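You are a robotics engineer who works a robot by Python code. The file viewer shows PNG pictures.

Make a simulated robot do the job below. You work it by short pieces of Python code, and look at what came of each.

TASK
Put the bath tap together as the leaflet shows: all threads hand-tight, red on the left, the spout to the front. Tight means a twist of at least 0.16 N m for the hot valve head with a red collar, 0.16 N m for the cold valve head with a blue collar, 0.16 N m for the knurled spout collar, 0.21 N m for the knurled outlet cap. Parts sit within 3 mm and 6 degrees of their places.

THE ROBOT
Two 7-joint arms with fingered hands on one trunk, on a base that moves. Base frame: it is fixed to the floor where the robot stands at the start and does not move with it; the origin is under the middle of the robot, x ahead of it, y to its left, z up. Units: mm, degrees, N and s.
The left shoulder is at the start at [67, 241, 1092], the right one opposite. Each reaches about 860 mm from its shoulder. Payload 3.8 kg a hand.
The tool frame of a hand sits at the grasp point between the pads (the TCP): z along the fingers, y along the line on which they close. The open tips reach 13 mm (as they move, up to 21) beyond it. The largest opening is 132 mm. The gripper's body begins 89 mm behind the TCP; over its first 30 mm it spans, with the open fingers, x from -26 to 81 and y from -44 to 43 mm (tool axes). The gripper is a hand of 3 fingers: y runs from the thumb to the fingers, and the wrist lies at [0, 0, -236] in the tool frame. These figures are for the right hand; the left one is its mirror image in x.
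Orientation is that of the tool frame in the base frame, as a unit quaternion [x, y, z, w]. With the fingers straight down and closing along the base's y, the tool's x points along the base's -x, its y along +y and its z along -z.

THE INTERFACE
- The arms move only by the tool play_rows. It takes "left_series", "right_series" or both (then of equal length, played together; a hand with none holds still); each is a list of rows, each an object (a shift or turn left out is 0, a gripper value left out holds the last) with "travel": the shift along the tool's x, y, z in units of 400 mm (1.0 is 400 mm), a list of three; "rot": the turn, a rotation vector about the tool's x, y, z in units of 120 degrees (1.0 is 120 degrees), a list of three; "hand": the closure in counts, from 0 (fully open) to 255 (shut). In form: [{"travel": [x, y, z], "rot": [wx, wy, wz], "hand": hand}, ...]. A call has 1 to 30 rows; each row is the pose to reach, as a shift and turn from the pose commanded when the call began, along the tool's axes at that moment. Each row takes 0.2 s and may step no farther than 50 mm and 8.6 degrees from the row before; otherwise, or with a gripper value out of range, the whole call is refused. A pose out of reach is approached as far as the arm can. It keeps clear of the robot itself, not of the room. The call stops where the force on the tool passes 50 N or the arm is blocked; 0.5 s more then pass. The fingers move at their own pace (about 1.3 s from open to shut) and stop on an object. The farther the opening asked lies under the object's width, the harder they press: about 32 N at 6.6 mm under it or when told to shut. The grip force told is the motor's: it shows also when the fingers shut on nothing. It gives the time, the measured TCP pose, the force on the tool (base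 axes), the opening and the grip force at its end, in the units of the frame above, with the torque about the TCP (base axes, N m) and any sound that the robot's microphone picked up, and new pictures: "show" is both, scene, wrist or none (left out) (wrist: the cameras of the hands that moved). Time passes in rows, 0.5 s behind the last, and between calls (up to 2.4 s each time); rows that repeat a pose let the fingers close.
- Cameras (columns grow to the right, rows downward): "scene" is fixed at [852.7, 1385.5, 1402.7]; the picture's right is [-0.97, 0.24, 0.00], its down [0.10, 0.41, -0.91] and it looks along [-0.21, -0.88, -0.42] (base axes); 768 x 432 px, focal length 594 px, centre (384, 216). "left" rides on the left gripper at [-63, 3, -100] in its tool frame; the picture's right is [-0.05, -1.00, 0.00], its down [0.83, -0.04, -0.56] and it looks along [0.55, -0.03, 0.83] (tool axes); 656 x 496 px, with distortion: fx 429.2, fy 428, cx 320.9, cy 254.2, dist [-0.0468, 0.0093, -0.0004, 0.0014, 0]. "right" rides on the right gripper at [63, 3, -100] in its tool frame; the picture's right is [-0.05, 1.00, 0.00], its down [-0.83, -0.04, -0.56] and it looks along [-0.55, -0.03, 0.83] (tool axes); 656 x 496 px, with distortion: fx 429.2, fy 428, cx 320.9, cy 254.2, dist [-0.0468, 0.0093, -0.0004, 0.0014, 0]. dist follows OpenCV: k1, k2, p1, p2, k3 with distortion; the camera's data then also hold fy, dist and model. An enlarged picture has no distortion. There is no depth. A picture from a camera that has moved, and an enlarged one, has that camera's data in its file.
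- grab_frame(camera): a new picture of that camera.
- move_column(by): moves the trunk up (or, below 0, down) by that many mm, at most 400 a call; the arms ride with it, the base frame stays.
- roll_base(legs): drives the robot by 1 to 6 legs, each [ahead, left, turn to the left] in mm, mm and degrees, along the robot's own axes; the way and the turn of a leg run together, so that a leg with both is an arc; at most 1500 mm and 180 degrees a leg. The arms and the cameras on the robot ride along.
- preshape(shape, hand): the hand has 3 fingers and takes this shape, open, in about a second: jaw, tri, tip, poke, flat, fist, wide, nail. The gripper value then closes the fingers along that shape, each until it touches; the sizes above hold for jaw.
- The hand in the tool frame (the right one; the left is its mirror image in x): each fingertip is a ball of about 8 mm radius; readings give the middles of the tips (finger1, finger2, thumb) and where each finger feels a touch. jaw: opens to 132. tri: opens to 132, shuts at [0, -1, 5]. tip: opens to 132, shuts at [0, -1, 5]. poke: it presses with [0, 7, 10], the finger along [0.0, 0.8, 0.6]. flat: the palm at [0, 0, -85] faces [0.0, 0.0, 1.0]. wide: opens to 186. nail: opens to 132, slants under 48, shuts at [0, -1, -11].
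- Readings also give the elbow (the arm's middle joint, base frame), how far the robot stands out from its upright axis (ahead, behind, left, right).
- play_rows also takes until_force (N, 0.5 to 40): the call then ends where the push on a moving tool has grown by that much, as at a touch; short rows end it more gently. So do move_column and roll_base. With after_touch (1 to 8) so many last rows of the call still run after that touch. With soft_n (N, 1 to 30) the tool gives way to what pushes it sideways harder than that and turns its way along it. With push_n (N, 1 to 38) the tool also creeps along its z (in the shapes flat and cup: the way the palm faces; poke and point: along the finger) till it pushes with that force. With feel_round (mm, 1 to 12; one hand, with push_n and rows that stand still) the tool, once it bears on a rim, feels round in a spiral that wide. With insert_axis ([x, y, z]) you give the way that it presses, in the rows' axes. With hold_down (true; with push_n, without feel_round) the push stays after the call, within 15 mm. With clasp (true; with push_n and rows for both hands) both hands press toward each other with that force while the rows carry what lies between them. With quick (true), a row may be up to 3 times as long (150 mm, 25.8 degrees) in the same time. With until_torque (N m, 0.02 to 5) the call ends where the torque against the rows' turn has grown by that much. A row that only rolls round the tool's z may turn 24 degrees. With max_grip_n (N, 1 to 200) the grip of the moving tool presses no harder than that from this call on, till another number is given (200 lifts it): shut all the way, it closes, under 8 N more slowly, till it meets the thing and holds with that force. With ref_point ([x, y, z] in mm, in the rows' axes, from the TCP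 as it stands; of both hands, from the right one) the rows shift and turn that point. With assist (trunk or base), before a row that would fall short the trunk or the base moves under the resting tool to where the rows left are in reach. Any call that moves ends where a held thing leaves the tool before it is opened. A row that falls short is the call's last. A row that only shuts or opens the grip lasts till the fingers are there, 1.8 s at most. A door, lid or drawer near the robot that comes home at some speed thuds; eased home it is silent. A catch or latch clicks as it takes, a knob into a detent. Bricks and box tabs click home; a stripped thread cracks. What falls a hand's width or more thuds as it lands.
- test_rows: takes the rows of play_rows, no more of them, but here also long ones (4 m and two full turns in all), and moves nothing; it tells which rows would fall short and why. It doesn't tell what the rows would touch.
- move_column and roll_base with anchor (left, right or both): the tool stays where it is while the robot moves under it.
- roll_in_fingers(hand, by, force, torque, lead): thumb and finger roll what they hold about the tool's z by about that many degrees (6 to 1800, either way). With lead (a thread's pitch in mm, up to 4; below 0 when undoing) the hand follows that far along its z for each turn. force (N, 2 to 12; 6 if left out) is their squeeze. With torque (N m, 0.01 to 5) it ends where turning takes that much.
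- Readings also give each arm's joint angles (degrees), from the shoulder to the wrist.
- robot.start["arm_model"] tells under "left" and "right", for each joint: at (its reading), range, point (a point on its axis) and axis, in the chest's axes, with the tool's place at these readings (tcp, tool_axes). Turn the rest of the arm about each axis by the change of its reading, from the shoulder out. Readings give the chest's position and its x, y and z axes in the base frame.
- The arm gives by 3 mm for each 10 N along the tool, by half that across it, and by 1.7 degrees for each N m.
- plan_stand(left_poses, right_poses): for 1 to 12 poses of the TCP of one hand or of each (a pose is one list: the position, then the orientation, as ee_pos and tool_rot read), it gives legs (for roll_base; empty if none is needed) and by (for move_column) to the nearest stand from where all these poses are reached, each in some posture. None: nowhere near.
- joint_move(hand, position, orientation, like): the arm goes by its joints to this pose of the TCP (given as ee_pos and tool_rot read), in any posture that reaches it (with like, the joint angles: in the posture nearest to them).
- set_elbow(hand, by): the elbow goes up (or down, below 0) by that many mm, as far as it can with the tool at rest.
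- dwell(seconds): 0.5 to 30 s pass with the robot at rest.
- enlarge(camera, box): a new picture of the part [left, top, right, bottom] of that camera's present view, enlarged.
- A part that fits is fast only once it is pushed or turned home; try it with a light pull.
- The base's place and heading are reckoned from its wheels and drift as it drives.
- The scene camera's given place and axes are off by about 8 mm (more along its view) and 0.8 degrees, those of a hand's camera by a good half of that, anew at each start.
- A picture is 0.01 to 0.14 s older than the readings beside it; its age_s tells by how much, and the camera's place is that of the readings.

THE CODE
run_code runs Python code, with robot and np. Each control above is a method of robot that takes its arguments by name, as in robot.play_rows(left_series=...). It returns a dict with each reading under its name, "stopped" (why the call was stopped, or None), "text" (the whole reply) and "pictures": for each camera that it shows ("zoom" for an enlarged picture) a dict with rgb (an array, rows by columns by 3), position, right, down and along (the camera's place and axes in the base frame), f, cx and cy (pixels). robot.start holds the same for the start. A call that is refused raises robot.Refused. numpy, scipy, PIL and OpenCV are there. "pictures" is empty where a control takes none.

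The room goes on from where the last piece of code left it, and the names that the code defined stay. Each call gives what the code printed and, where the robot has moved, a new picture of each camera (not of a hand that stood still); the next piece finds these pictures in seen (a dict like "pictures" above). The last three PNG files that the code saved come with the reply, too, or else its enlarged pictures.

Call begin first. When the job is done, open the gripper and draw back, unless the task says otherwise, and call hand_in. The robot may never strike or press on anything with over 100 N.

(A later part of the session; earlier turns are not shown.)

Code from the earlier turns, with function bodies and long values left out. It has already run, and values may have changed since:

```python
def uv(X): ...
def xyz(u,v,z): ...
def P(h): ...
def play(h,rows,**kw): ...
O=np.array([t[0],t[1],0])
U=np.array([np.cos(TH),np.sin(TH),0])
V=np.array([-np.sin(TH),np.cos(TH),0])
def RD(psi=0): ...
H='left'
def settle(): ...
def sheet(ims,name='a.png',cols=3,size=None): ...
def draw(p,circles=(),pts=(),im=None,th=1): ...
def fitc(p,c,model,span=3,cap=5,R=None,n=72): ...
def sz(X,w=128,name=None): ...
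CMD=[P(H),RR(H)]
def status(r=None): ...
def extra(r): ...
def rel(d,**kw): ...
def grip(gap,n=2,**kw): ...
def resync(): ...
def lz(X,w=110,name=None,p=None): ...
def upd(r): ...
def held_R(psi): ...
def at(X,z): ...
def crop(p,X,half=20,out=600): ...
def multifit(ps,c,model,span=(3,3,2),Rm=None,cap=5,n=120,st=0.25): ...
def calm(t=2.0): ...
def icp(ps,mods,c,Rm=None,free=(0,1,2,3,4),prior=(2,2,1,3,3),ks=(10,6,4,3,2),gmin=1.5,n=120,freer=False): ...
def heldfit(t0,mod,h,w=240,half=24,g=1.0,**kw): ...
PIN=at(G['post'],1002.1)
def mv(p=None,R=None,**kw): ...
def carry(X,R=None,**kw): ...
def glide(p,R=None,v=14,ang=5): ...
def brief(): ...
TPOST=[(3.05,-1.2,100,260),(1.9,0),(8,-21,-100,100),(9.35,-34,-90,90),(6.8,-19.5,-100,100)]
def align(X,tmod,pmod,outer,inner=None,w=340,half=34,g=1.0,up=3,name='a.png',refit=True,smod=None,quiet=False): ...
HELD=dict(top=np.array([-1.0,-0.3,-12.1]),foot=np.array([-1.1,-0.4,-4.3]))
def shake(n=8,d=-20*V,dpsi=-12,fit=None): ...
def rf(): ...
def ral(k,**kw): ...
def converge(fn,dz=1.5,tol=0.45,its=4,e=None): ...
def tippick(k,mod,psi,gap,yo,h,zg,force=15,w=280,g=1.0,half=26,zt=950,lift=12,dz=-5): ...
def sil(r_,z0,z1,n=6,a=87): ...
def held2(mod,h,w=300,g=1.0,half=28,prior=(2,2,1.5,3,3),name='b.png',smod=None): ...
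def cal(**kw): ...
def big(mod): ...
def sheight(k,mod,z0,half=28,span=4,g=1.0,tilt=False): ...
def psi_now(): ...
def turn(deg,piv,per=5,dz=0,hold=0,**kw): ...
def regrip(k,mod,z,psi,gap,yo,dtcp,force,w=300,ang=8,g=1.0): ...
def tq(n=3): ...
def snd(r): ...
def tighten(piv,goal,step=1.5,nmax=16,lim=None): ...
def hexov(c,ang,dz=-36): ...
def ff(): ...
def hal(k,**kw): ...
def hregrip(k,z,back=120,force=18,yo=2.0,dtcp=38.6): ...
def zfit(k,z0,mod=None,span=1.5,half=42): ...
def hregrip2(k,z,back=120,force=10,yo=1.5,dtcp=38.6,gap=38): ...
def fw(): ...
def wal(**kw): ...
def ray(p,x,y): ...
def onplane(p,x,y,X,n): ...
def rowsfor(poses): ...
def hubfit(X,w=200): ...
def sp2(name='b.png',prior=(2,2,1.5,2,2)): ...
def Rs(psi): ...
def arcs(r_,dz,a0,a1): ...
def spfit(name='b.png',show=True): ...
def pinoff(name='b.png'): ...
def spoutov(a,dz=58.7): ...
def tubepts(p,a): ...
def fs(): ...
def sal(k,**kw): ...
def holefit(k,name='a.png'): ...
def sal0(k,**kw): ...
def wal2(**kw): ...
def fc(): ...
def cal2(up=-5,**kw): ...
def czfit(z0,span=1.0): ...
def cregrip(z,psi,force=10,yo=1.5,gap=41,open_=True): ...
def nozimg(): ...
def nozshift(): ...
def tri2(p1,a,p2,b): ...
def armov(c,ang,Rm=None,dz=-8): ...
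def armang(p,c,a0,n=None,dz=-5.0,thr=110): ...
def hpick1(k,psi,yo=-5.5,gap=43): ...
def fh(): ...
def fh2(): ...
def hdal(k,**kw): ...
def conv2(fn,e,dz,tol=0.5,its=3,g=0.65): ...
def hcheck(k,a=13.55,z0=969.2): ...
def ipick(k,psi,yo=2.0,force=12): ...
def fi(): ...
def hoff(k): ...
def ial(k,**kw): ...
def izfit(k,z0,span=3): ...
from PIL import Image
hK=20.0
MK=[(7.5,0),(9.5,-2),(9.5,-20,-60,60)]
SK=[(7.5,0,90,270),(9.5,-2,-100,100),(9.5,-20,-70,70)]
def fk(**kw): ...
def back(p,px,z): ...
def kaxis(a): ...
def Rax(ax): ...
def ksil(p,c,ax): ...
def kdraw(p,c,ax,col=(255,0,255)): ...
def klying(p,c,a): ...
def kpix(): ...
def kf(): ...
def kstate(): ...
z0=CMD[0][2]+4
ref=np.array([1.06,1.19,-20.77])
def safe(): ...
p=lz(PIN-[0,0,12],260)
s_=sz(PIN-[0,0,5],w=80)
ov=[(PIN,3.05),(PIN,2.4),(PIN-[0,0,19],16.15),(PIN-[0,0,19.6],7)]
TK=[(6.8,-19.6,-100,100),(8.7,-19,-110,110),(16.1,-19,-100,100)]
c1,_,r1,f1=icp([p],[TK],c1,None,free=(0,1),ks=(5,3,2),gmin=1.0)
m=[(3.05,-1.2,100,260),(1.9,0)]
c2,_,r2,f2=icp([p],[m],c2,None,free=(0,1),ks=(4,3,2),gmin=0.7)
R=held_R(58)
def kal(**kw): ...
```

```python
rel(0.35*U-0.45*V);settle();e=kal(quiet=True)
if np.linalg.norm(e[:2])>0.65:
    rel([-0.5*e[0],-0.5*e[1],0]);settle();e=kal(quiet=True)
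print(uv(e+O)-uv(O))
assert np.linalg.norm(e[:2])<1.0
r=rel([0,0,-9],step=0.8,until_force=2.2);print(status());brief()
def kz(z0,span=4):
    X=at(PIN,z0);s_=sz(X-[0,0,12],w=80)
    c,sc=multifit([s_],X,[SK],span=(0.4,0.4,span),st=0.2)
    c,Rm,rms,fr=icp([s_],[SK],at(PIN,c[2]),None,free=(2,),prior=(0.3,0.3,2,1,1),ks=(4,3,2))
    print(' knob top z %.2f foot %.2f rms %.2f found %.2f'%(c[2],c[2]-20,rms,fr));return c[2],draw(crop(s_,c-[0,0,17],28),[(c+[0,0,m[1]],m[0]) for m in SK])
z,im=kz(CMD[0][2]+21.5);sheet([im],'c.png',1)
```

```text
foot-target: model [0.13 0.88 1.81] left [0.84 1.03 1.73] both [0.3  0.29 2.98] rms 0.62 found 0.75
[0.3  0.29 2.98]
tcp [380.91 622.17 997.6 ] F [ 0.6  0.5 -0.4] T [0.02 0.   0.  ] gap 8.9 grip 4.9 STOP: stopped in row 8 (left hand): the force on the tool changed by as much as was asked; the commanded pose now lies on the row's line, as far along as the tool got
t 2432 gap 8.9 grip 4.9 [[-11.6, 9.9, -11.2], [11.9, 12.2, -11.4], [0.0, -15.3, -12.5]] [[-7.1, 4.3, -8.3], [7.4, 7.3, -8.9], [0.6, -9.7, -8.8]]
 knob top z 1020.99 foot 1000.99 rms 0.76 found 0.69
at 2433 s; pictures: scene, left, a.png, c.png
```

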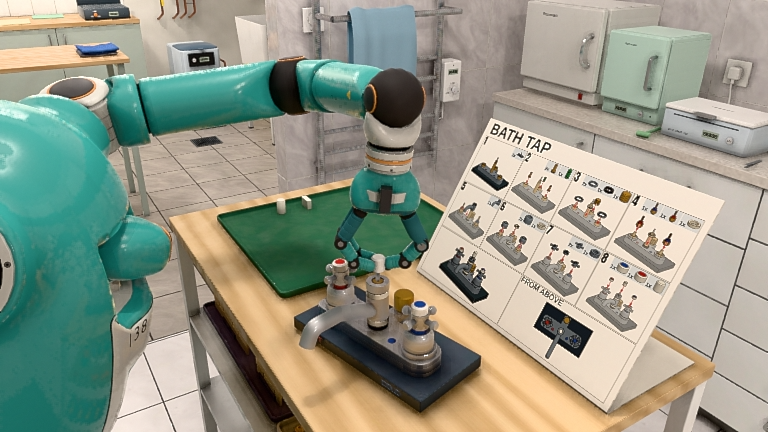

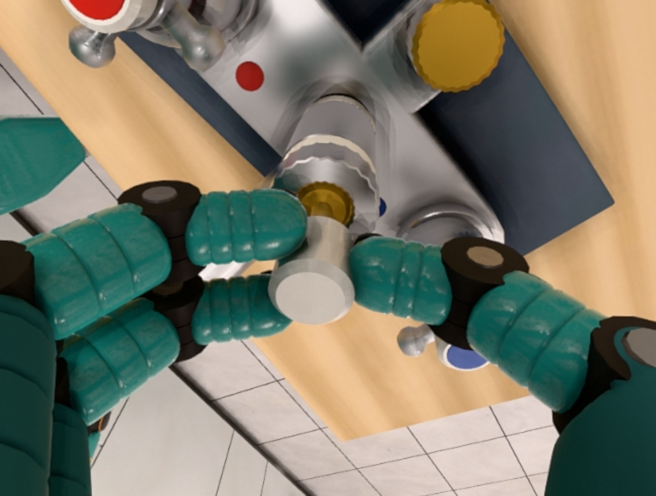

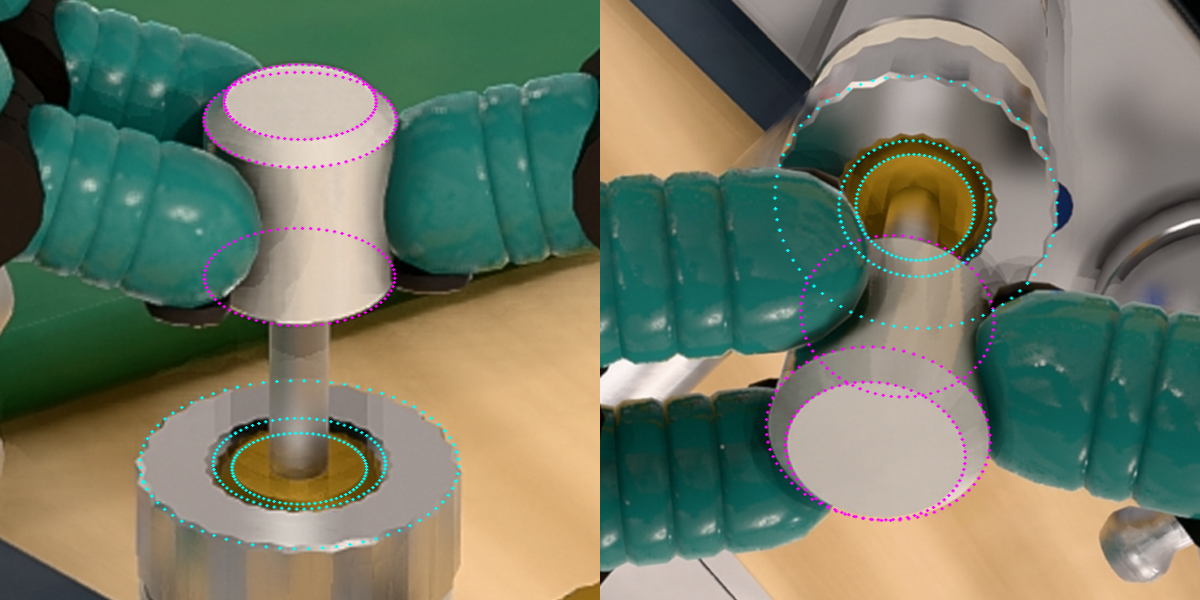

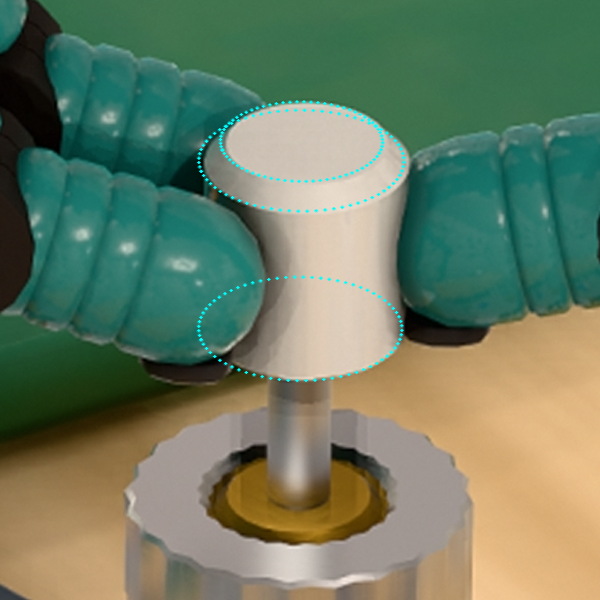

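```python
r=rel([0,0,-8],step=0.7,until_force=3);print(status());brief()
z,im=kz(CMD[0][2]+22.5);sheet([im],'c.png',1)
```

```text
tcp [381.3  620.14 990.6 ] F [-0.5 -1.5  0.7] T [ 0.02  0.01 -0.01] gap 8.9 grip 4.2 
t 2435 gap 8.9 grip 4.2 [[-11.6, 9.9, -11.2], [11.9, 12.2, -11.4], [0.0, -15.3, -12.5]] [[-7.1, 4.4, -8.4], [6.9, 6.9, -8.7], [1.9, -10.3, -8.6]]
 knob top z 1013.04 foot 993.04 rms 0.65 found 0.81
at 2435 s; pictures: scene, left, c.png
```

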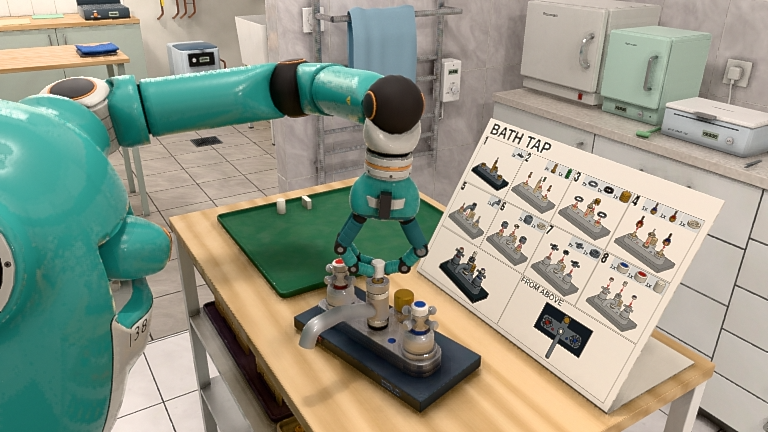

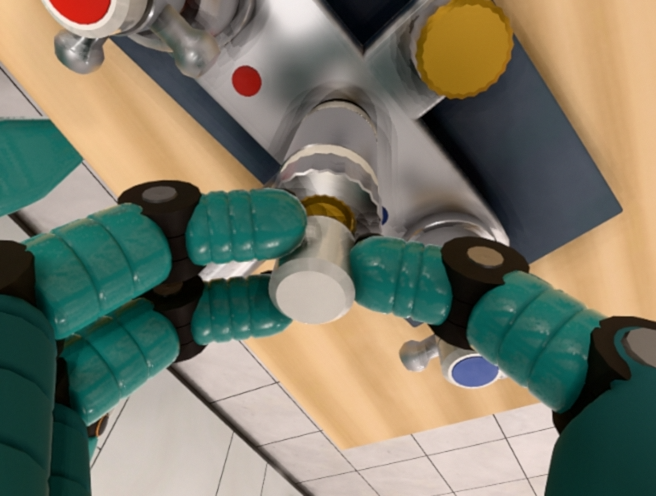

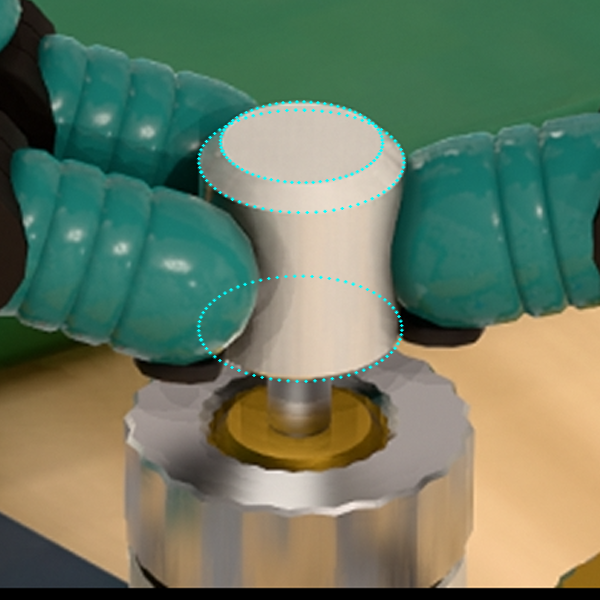

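```python
r=rel([0,0,-9],step=0.7,until_force=3);print(status());brief()
z,im=kz(CMD[0][2]+22.5);sheet([im],'c.png',1)
```

```text
tcp [382.   620.34 989.2 ] F [ 0.3 -3.5  1.1] T [-0.02 -0.01 -0.01] gap 8.9 grip 6.4 STOP: stopped in row 3 (left hand): the force on the tool changed by as much as was asked; the commanded pose now lies on the row's line, as far along as the tool got
t 2436 gap 8.9 grip 6.4 [[-11.6, 9.9, -11.2], [11.9, 12.2, -11.4], [0.0, -15.3, -12.5]] [[-7.6, 5.2, -7.0], [6.9, 7.4, -9.3], [0.4, -10.3, -7.2]]
 knob top z 1012.24 foot 992.24 rms 0.57 found 0.78
at 2436 s; pictures: scene, c.png
```

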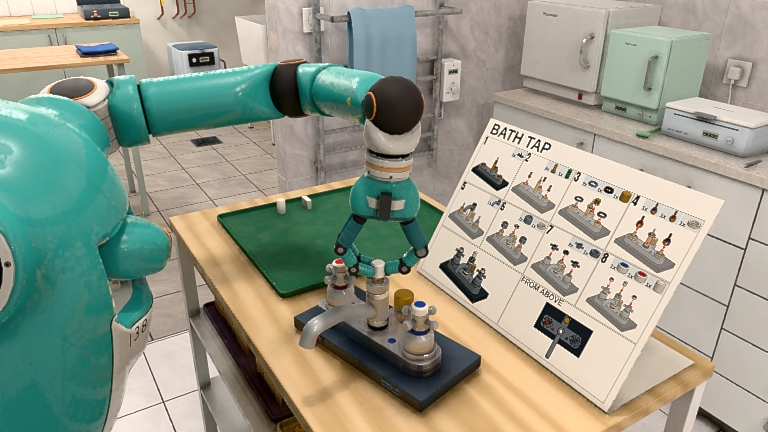

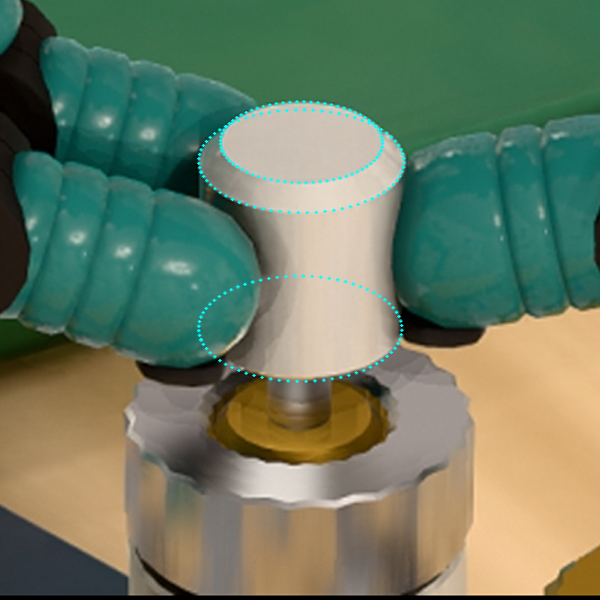

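```python
rel([0,-0.4,0]);settle();print(status())
r=mv(nmin=8,hold=0,push_n=4);print(status(),extra(r)[:3])
z,im=kz(CMD[0][2]+22.5);sheet([im],'c.png',1)
```

```text
tcp [381.68 620.34 989.3 ] F [ 2.  -2.4  0.4] T [ 0.05  0.04 -0.01] gap 8.9 grip 6.5 
tcp [381.87 620.27 988.7 ] F [ 1.6 -1.   4. ] T [0.01 0.01 0.  ] gap 9.2 grip 5.9  ['left_mean force: [0.59, -1.03, 3.52]', 'left_fingertips: [[-11.6, 9.9, -11.2], [11.9, 12.2, -11.4], [0.7, -15.4, -13.2]]', 'left_touch: [[-7.7, 4.3, -6.9], [7.5, 6.0, -8.2], [0.8, -10.2, -7.5]]']
 knob top z 1012.25 foot 992.25 rms 0.61 found 0.78
at 2439 s; pictures: scene, c.png
```

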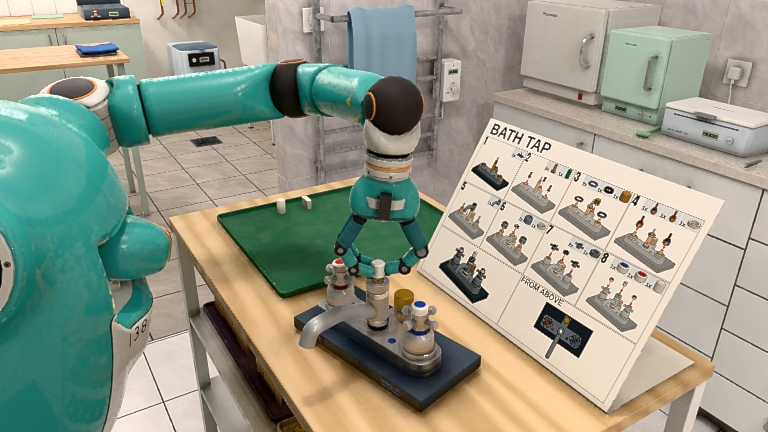

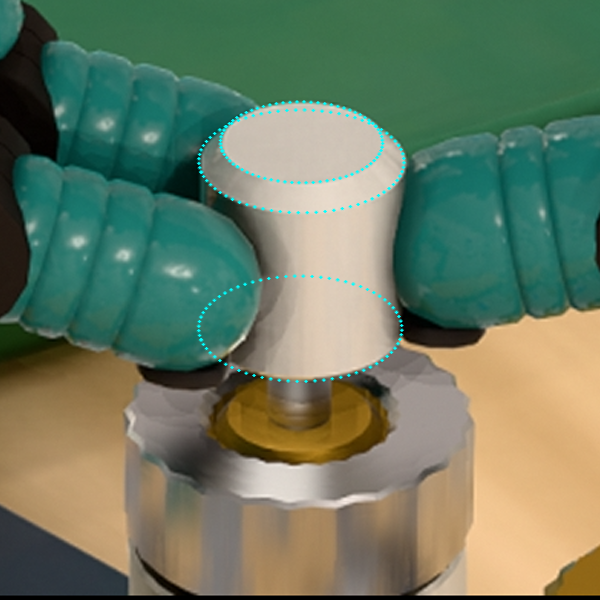

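```python
r=play(H,[{'hand':255}]*2,max_grip_n=10);print(status());brief()
r=mv(nmin=6,hold=0,push_n=8);print(status(),extra(r)[:3],snd(r))
z,im0=kz(1012.2)
r=rel([0,0,4.5],step=0.7);print(status());settle();print(status())
z,im1=kz(1014)
sheet([im0,im1],'c.png',2,size=(600,600))
```

```text
tcp [381.94 620.15 988.7 ] F [ 0.7 -1.4  2.4] T [ 0.01 -0.04  0.02] gap 9.1 grip 10.0 
t 2440 gap 9.1 grip 10.0 [[-11.6, 9.9, -11.2], [11.9, 12.2, -11.4], [-0.7, -15.5, -12.5]] [[-7.3, 5.6, -6.3], [7.3, 6.5, -7.8], [1.2, -9.3, -7.4]]
tcp [381.39 621.69 988.1 ] F [ 1.1 -2.   7.7] T [ 0.04  0.01 -0.05] gap 9.4 grip 9.9  ['left_mean force: [0.77, -1.71, 6.62]', 'left_fingertips: [[-12.6, 10.2, -11.1], [11.9, 12.2, -11.4], [0.2, -14.6, -14.1]]', 'left_touch: [[-7.1, 4.5, -6.4], [6.2, 6.3, -7.3], [1.3, -10.1, -7.0]]'] []
 knob top z 1012.24 foot 992.24 rms 0.61 found 0.80
tcp [381.36 621.6  988.4 ] F [-0.3 -0.9  3.3] T [ 0.03 -0.03 -0.01] gap 8.8 grip 9.7 
tcp [381.36 621.6  988.4 ] F [-0.1 -1.   2.7] T [ 0.01  0.   -0.01] gap 8.8 grip 10.6 
 knob top z 1012.23 foot 992.23 rms 0.71 found 0.82
at 2444 s; pictures: scene, c.png
```

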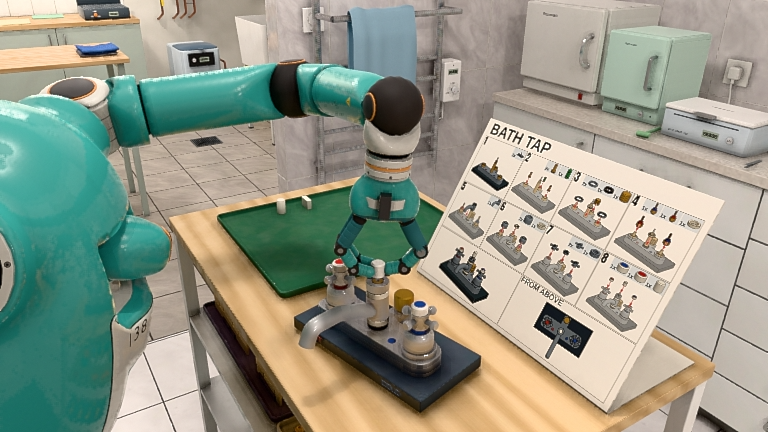

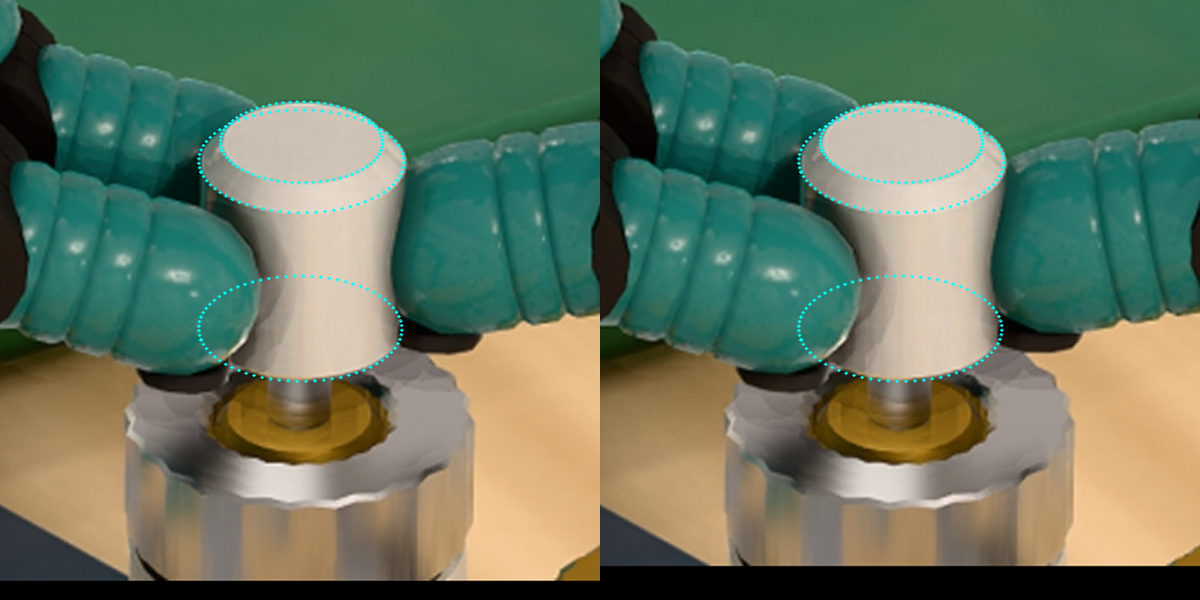

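```python
print(CMD[0],P(H))
r=rel([0,0,1.5],step=0.5);settle();print(status())
z,im0=kz(1012.5)
r=rel([0,0,1.5],step=0.5);settle();print(status())
z,im1=kz(1013.5)
sheet([im0,im1],'c.png',2,size=(600,600))
```

```text
[712.3  718.24 990.05] [712.3 718.2 988.4]
tcp [381.62 620.78 989.5 ] F [ 0.3 -0.3  0.4] T [-0.02  0.01 -0.02] gap 7.9 grip 6.8 
 knob top z 1013.22 foot 993.22 rms 0.66 found 0.72
tcp [381.71 621.38 990.6 ] F [-0.4 -1.  -0.5] T [ 0.01  0.01 -0.03] gap 7.9 grip 6.6 
 knob top z 1014.40 foot 994.40 rms 0.70 found 0.83
at 2447 s; pictures: scene, c.png
```

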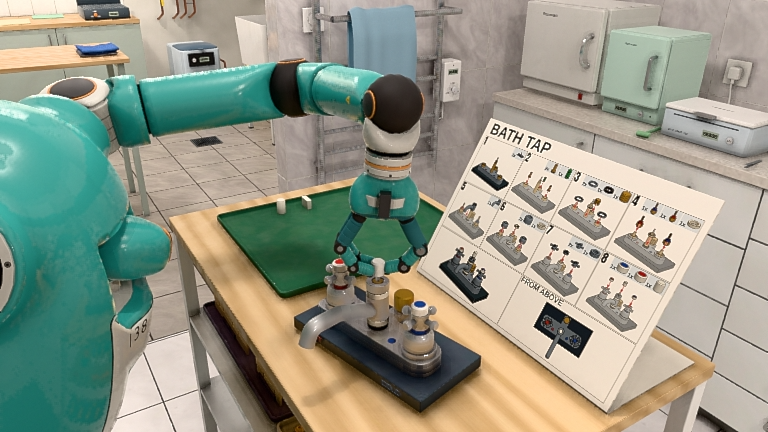

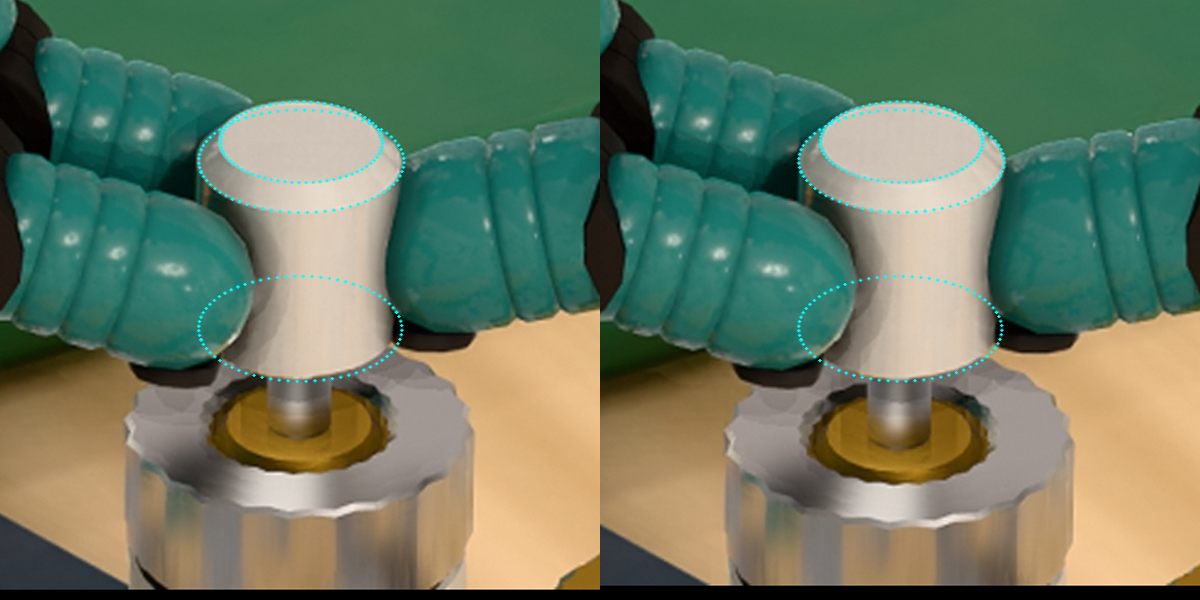

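```python
r=rel([0,0,-2.2],step=0.6,until_force=3);print(status())
r=mv(nmin=4,hold=0,push_n=4);print(status())
resync();r=grip(28,2);print(status())
z,im0=kz(1012.2)
r=rel([0,0,50],step=4);calm(1);print(status())
z,im1=kz(1012.2)
q=robot.enlarge(camera='scene',box=[430,235,500,310])['pictures']['zoom'];Image.fromarray(q['rgb']).save('l9.png')
q=robot.enlarge(camera='scene',box=[270,240,490,400])['pictures']['zoom'];Image.fromarray(q['rgb']).save('b.png')
sheet([im0,im1],'c.png',2,size=(600,600))
```

```text
tcp [380.57 621.75 990.2 ] F [ 1.8 -0.9  0.3] T [ 0.    0.   -0.01] gap 8.6 grip 7.0 
tcp [380.95 621.   989.1 ] F [ 2.9 -1.8  4.8] T [-0.01  0.    0.  ] gap 9.0 grip 9.8 
tcp [380.95 621.   989.2 ] F [-0.8  0.   0.3] T [ 0.03 -0.01 -0.01] gap 27.3 grip 0.1 
 knob top z 1012.35 foot 992.35 rms 0.72 found 0.98
tcp [ 379.27  621.97 1036.9 ] F [ 0.6 -0.2  0.4] T [-0.01 -0.02  0.03] gap 27.3 grip 0.1 
 knob top z 1012.35 foot 992.35 rms 0.67 found 0.97
at 2455 s; pictures: scene, left, l9.png, b.png, c.png
```

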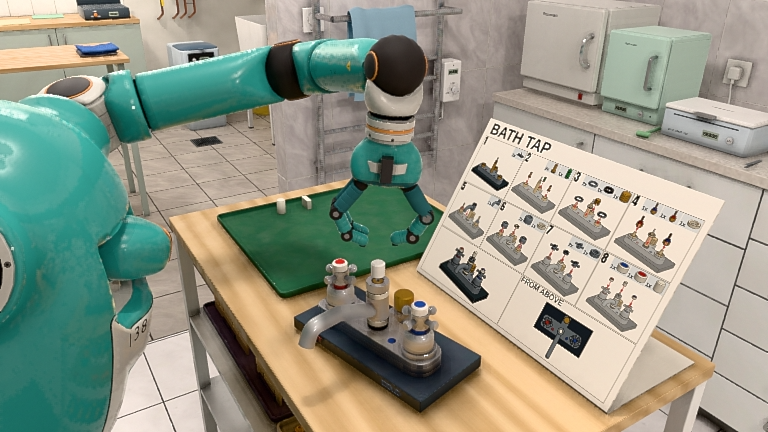

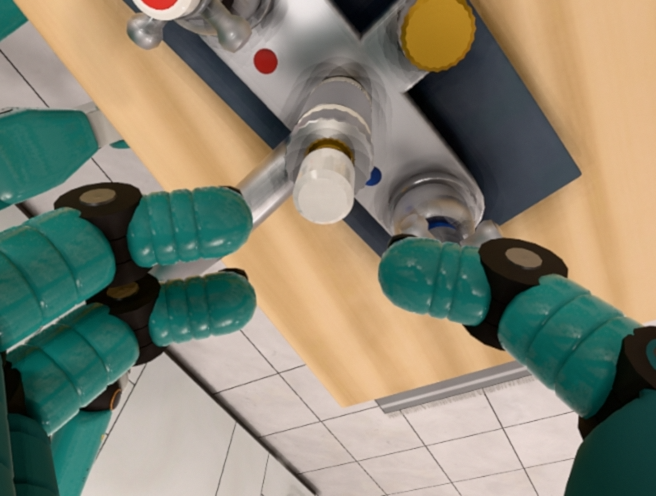

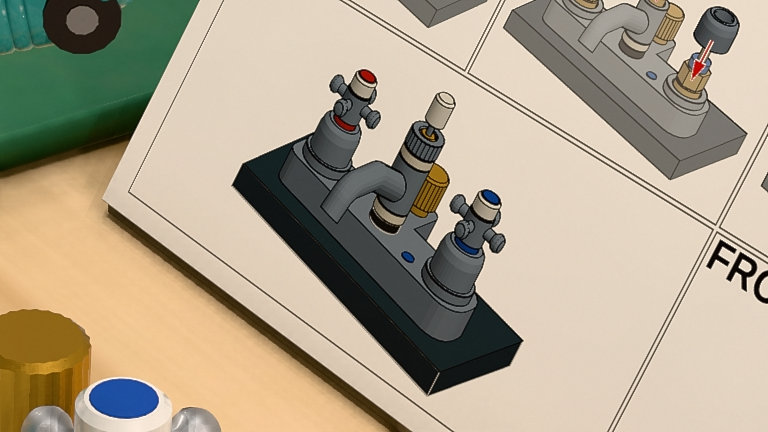

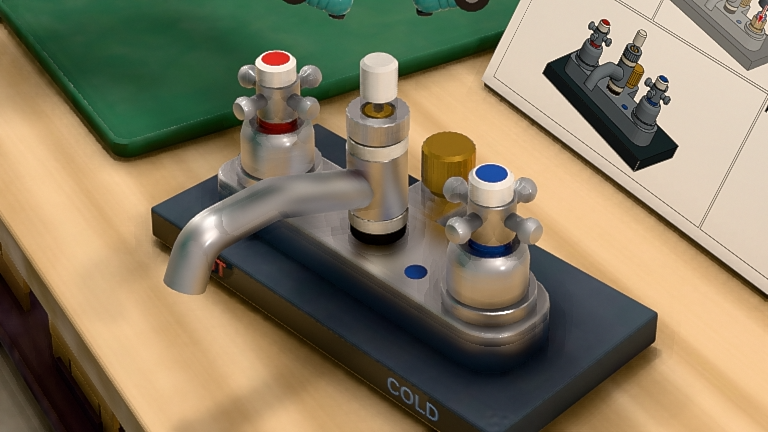

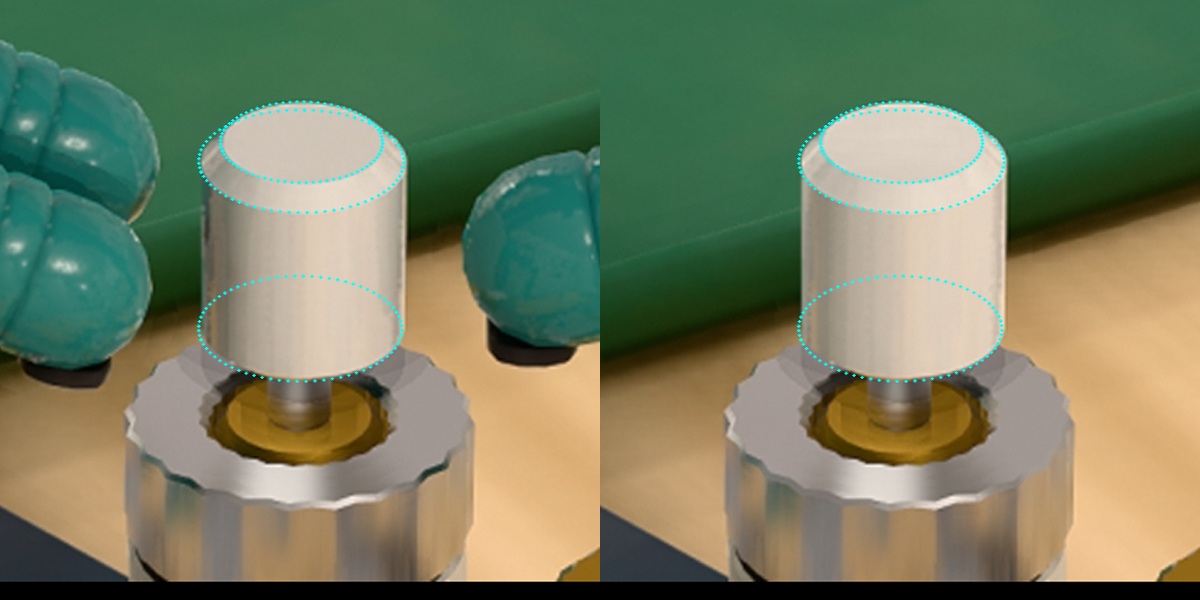

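```python
R=RD(58)
glide(at(PIN,1030)-R.apply([0,-7,0]),R,v=8,ang=2)
r=play(H,[{'hand':255}]*3,max_grip_n=6);calm(1);brief()
glide(at(PIN,1014)-R.apply([0,-7,0]),R,v=7);settle()
r=rel([0,0,-8],step=0.8,until_force=3);print(status());brief()
z,im0=kz(1012.3)
sheet([im0],'c.png',1)
```

```text
t 2460 gap 0.0 grip 6.0 [[-11.9, 3.2, -11.0], [11.8, 2.6, -12.0], [0.1, -6.1, -12.7]] None
tcp [ 386.25  616.63 1007.1 ] F [-0.4  0.8  0.4] T [0.   0.04 0.01] gap 0.0 grip 6.2 
t 2464 gap 0.0 grip 6.2 [[-11.9, 3.2, -11.0], [11.8, 2.6, -12.0], [0.1, -6.1, -12.7]] None
 knob top z 1012.53 foot 992.53 rms 0.57 found 0.57
at 2464 s; pictures: scene, left, c.png
```

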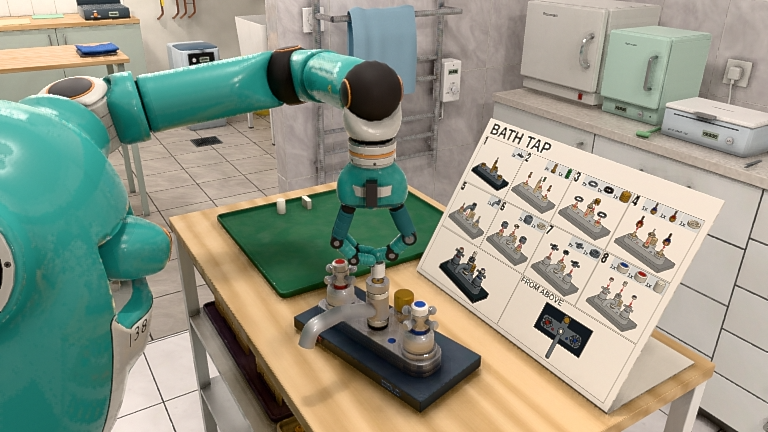

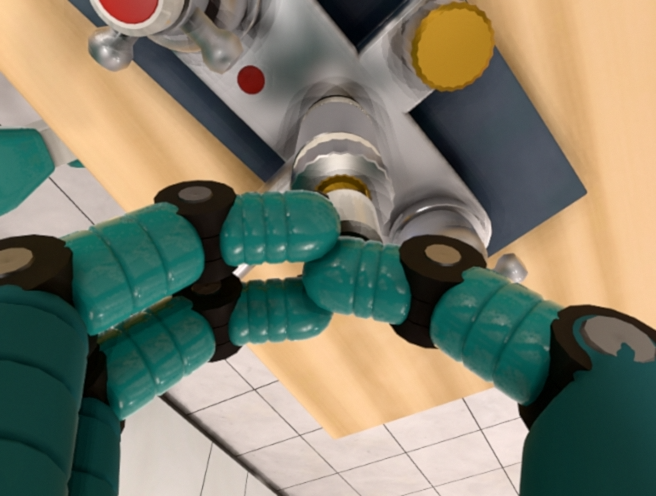

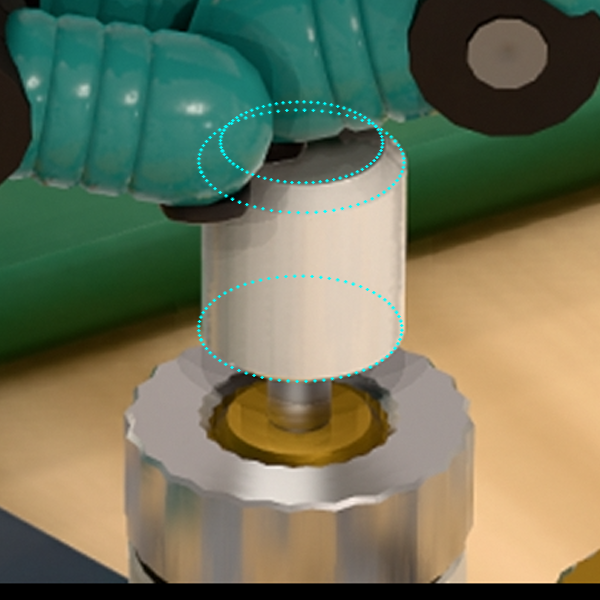

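```python
rel(R.apply([0,-2,0])+[0,0,0.5]);settle()
r=rel([0,0,-4],step=0.7,until_force=3);print(status());brief()
assert CMD[0][2]>1003.5
r=mv(nmin=5,hold=0,push_n=10);print(status(),extra(r)[:3],snd(r))
r=mv(nmin=5,hold=0,push_n=18);print(status(),extra(r)[:3],snd(r))
z,im0=kz(1012.3)
resync();r=rel([0,0,28],step=3);calm(1);print(status())
z,im1=kz(1012.3)
sheet([im0,im1],'c.png',2,size=(600,600))
```

```text
tcp [ 385.39  618.17 1005.7 ] F [-0.3  0.6  1. ] T [ 0.02  0.   -0.02] gap 0.0 grip 5.7 STOP: stopped in row 5 (left hand): the force on the tool changed by as much as was asked; the commanded pose now lies on the row's line, as far along as the tool got
t 2466 gap 0.0 grip 5.7 [[-11.8, 3.0, -12.0], [11.8, 2.6, -12.0], [0.1, -6.1, -12.7]] None
tcp [ 385.32  619.56 1004.3 ] F [-0.4 -1.2  9.1] T [ 0.    0.   -0.01] gap 0.0 grip 5.6  ['left_mean force: [-0.12, -0.99, 8.17]', 'left_fingertips: [[-11.8, 3.0, -12.0], [11.8, 2.6, -12.0], [-0.3, -5.1, -14.1]]', 'left_touch: [[-6.7, -1.9, -7.7], [6.2, -0.7, -9.1], [0.0, -4.0, -7.7]]'] []
tcp [ 384.97  619.78 1004.7 ] F [-1.6 -2.  18.4] T [0.04 0.08 0.01] gap 0.0 grip 6.0  ['left_mean force: [-0.1, -2.11, 16.08]', 'left_fingertips: [[-12.0, 3.3, -12.7], [12.5, 2.0, -13.1], [-0.5, -6.8, -14.7]]', 'left_touch: [[-7.3, -2.9, -7.1], [7.0, -0.5, -8.0], [0.0, -5.5, -7.8]]'] []
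 knob top z 1012.50 foot 992.50 rms 0.68 found 0.48
tcp [ 385.48  618.77 1024.2 ] F [ 0.7 -0.4  0.2] T [ 0.02  0.   -0.02] gap 0.0 grip 5.7 
 knob top z 1012.38 foot 992.38 rms 0.66 found 0.93
at 2472 s; pictures: scene, left, c.png
```

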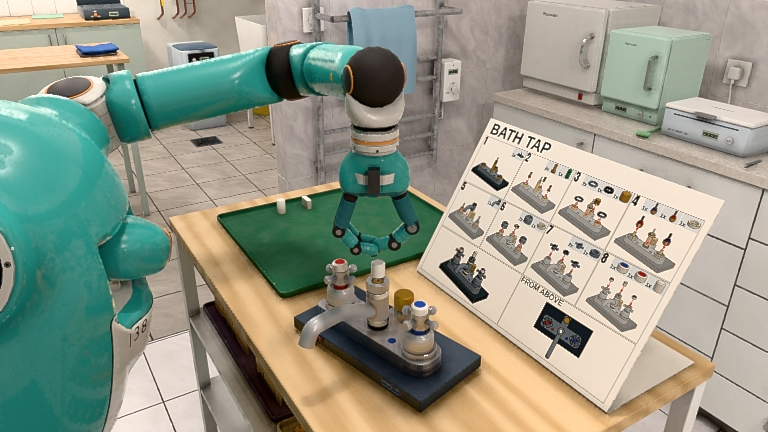

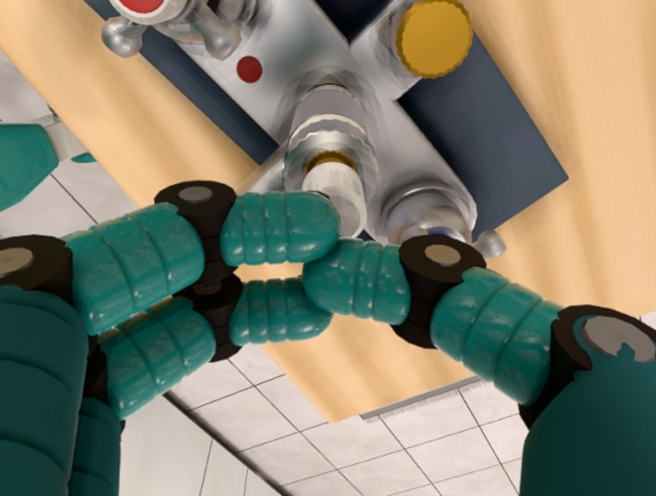

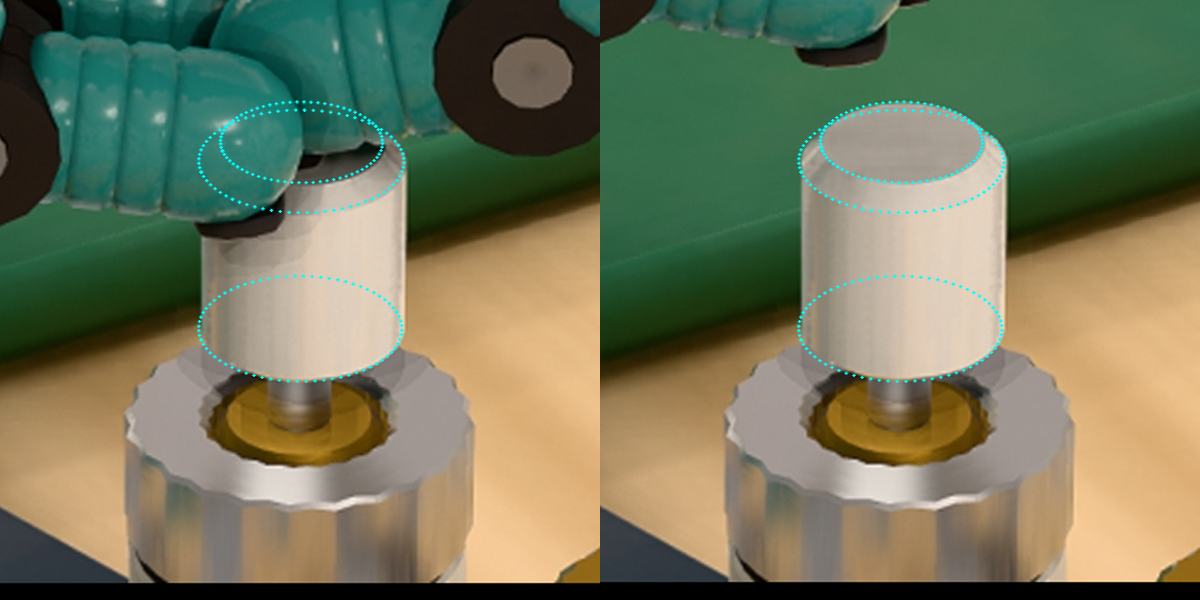

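```python
glide(at(CMD[0],1055),v=14)
glide(xyz(385,500,1060),v=20)
glide(xyz(380,330,1060),RD(20),v=25,ang=6)
r=robot.preshape(shape='jaw',hand=H);upd(r)
r=play(H,[{'hand':0}]*3,max_grip_n=200);calm(1);print(status())
ims=[]
for k in ['hot','cold']:
    z,im=izfit(k,981.3);c,im2=hcheck(k);ims.append(im2)
z,im=kz(1012.3);ims.append(im)
try: print('collar',czfit(983)[0])
except Exception as e: print(e)
try: print('spout yaw change',nozshift())
except Exception as e: print(e)
sheet(ims,'c.png',3,size=(500,500))
q=robot.enlarge(camera='scene',box=[270,240,490,400])['pictures']['zoom'];Image.fromarray(q['rgb']).save('b.png')
q=robot.enlarge(camera='scene',box=[505,270,615,380])['pictures']['zoom'];Image.fromarray(q['rgb']).save('l9.png')
```

```text
tcp [ 379.49  330.72 1060.6 ] F [0.  0.5 0.1] T [ 0.01 -0.01 -0.01] gap 131.0 grip 0.0 
 button top z 981.09 rms 0.87 found 0.76
 handle top z 969.22 rms 0.55 found 0.85
 button top z 981.33 rms 0.87 found 0.78
 handle top z 969.28 rms 0.76 found 0.73
 knob top z 1012.36 foot 992.36 rms 0.68 found 0.99
 collar top z 983.02 rms 0.61 found 0.75
collar 983.0154618729282
 nozzle shift px [-18 -15] yaw change -1.35 deg
spout yaw change -1.3526854102881534
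at 2481 s; pictures: scene, left, c.png, b.png, l9.png
```

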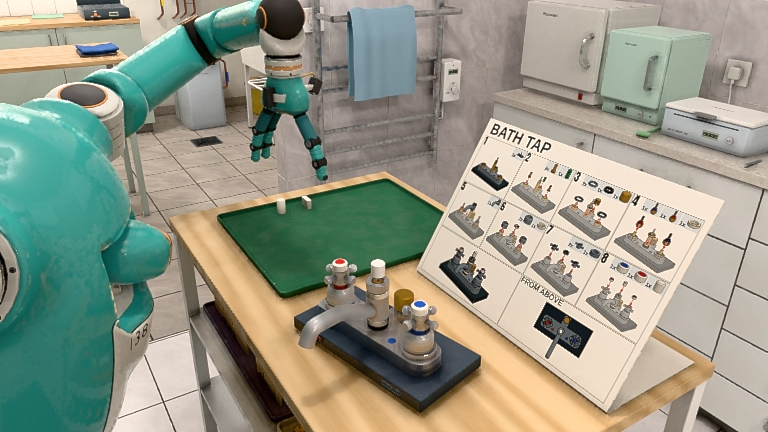

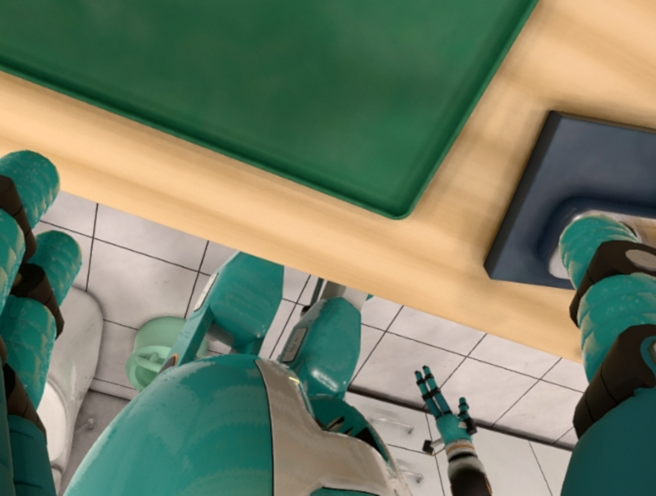

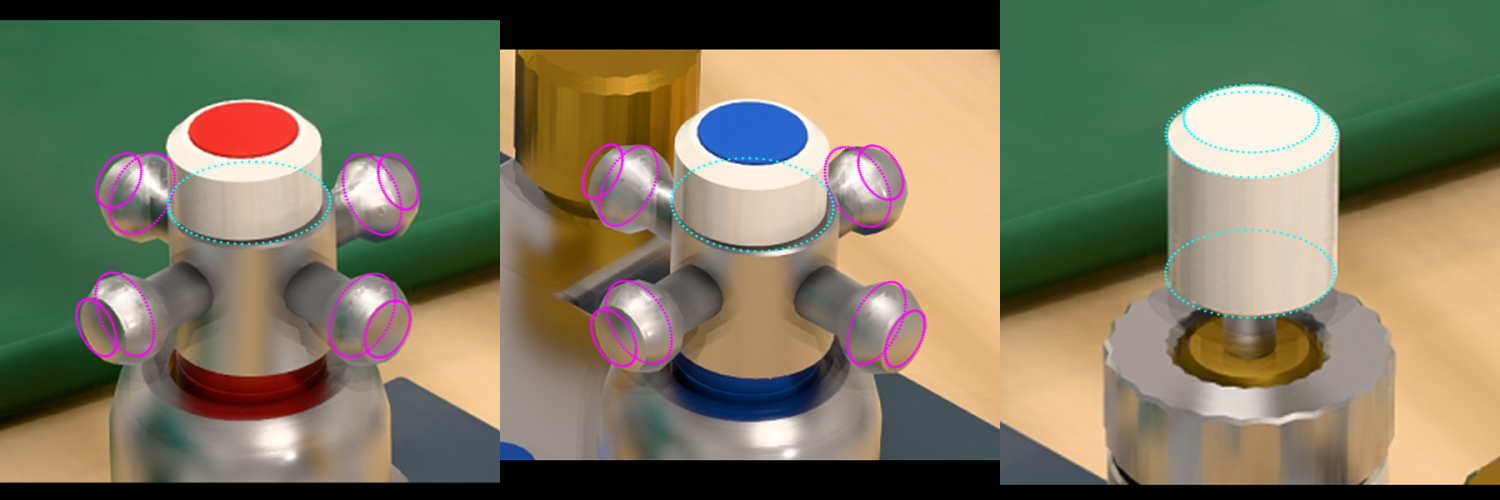

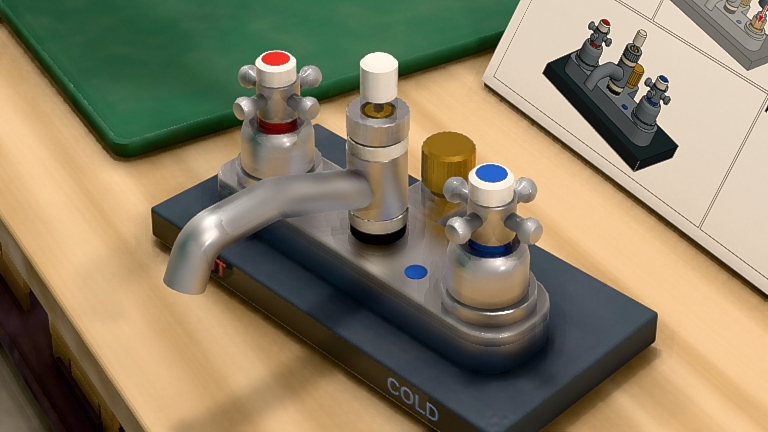

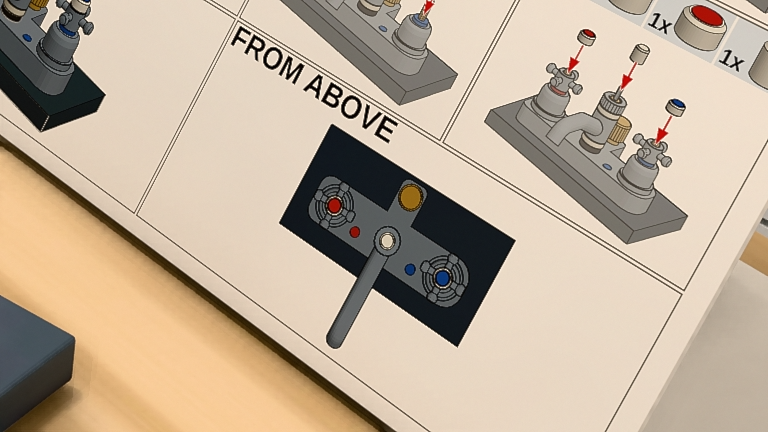

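```python
nozshift();upd(robot.dwell(seconds=15));nozshift()
```

```text
 nozzle shift px [-18 -15] yaw change -1.35 deg
 nozzle shift px [-18 -15] yaw change -1.35 deg
at 2496 s; pictures: scene, 4538_zoom.png, 4540_zoom.png, 4541_zoom.png
```

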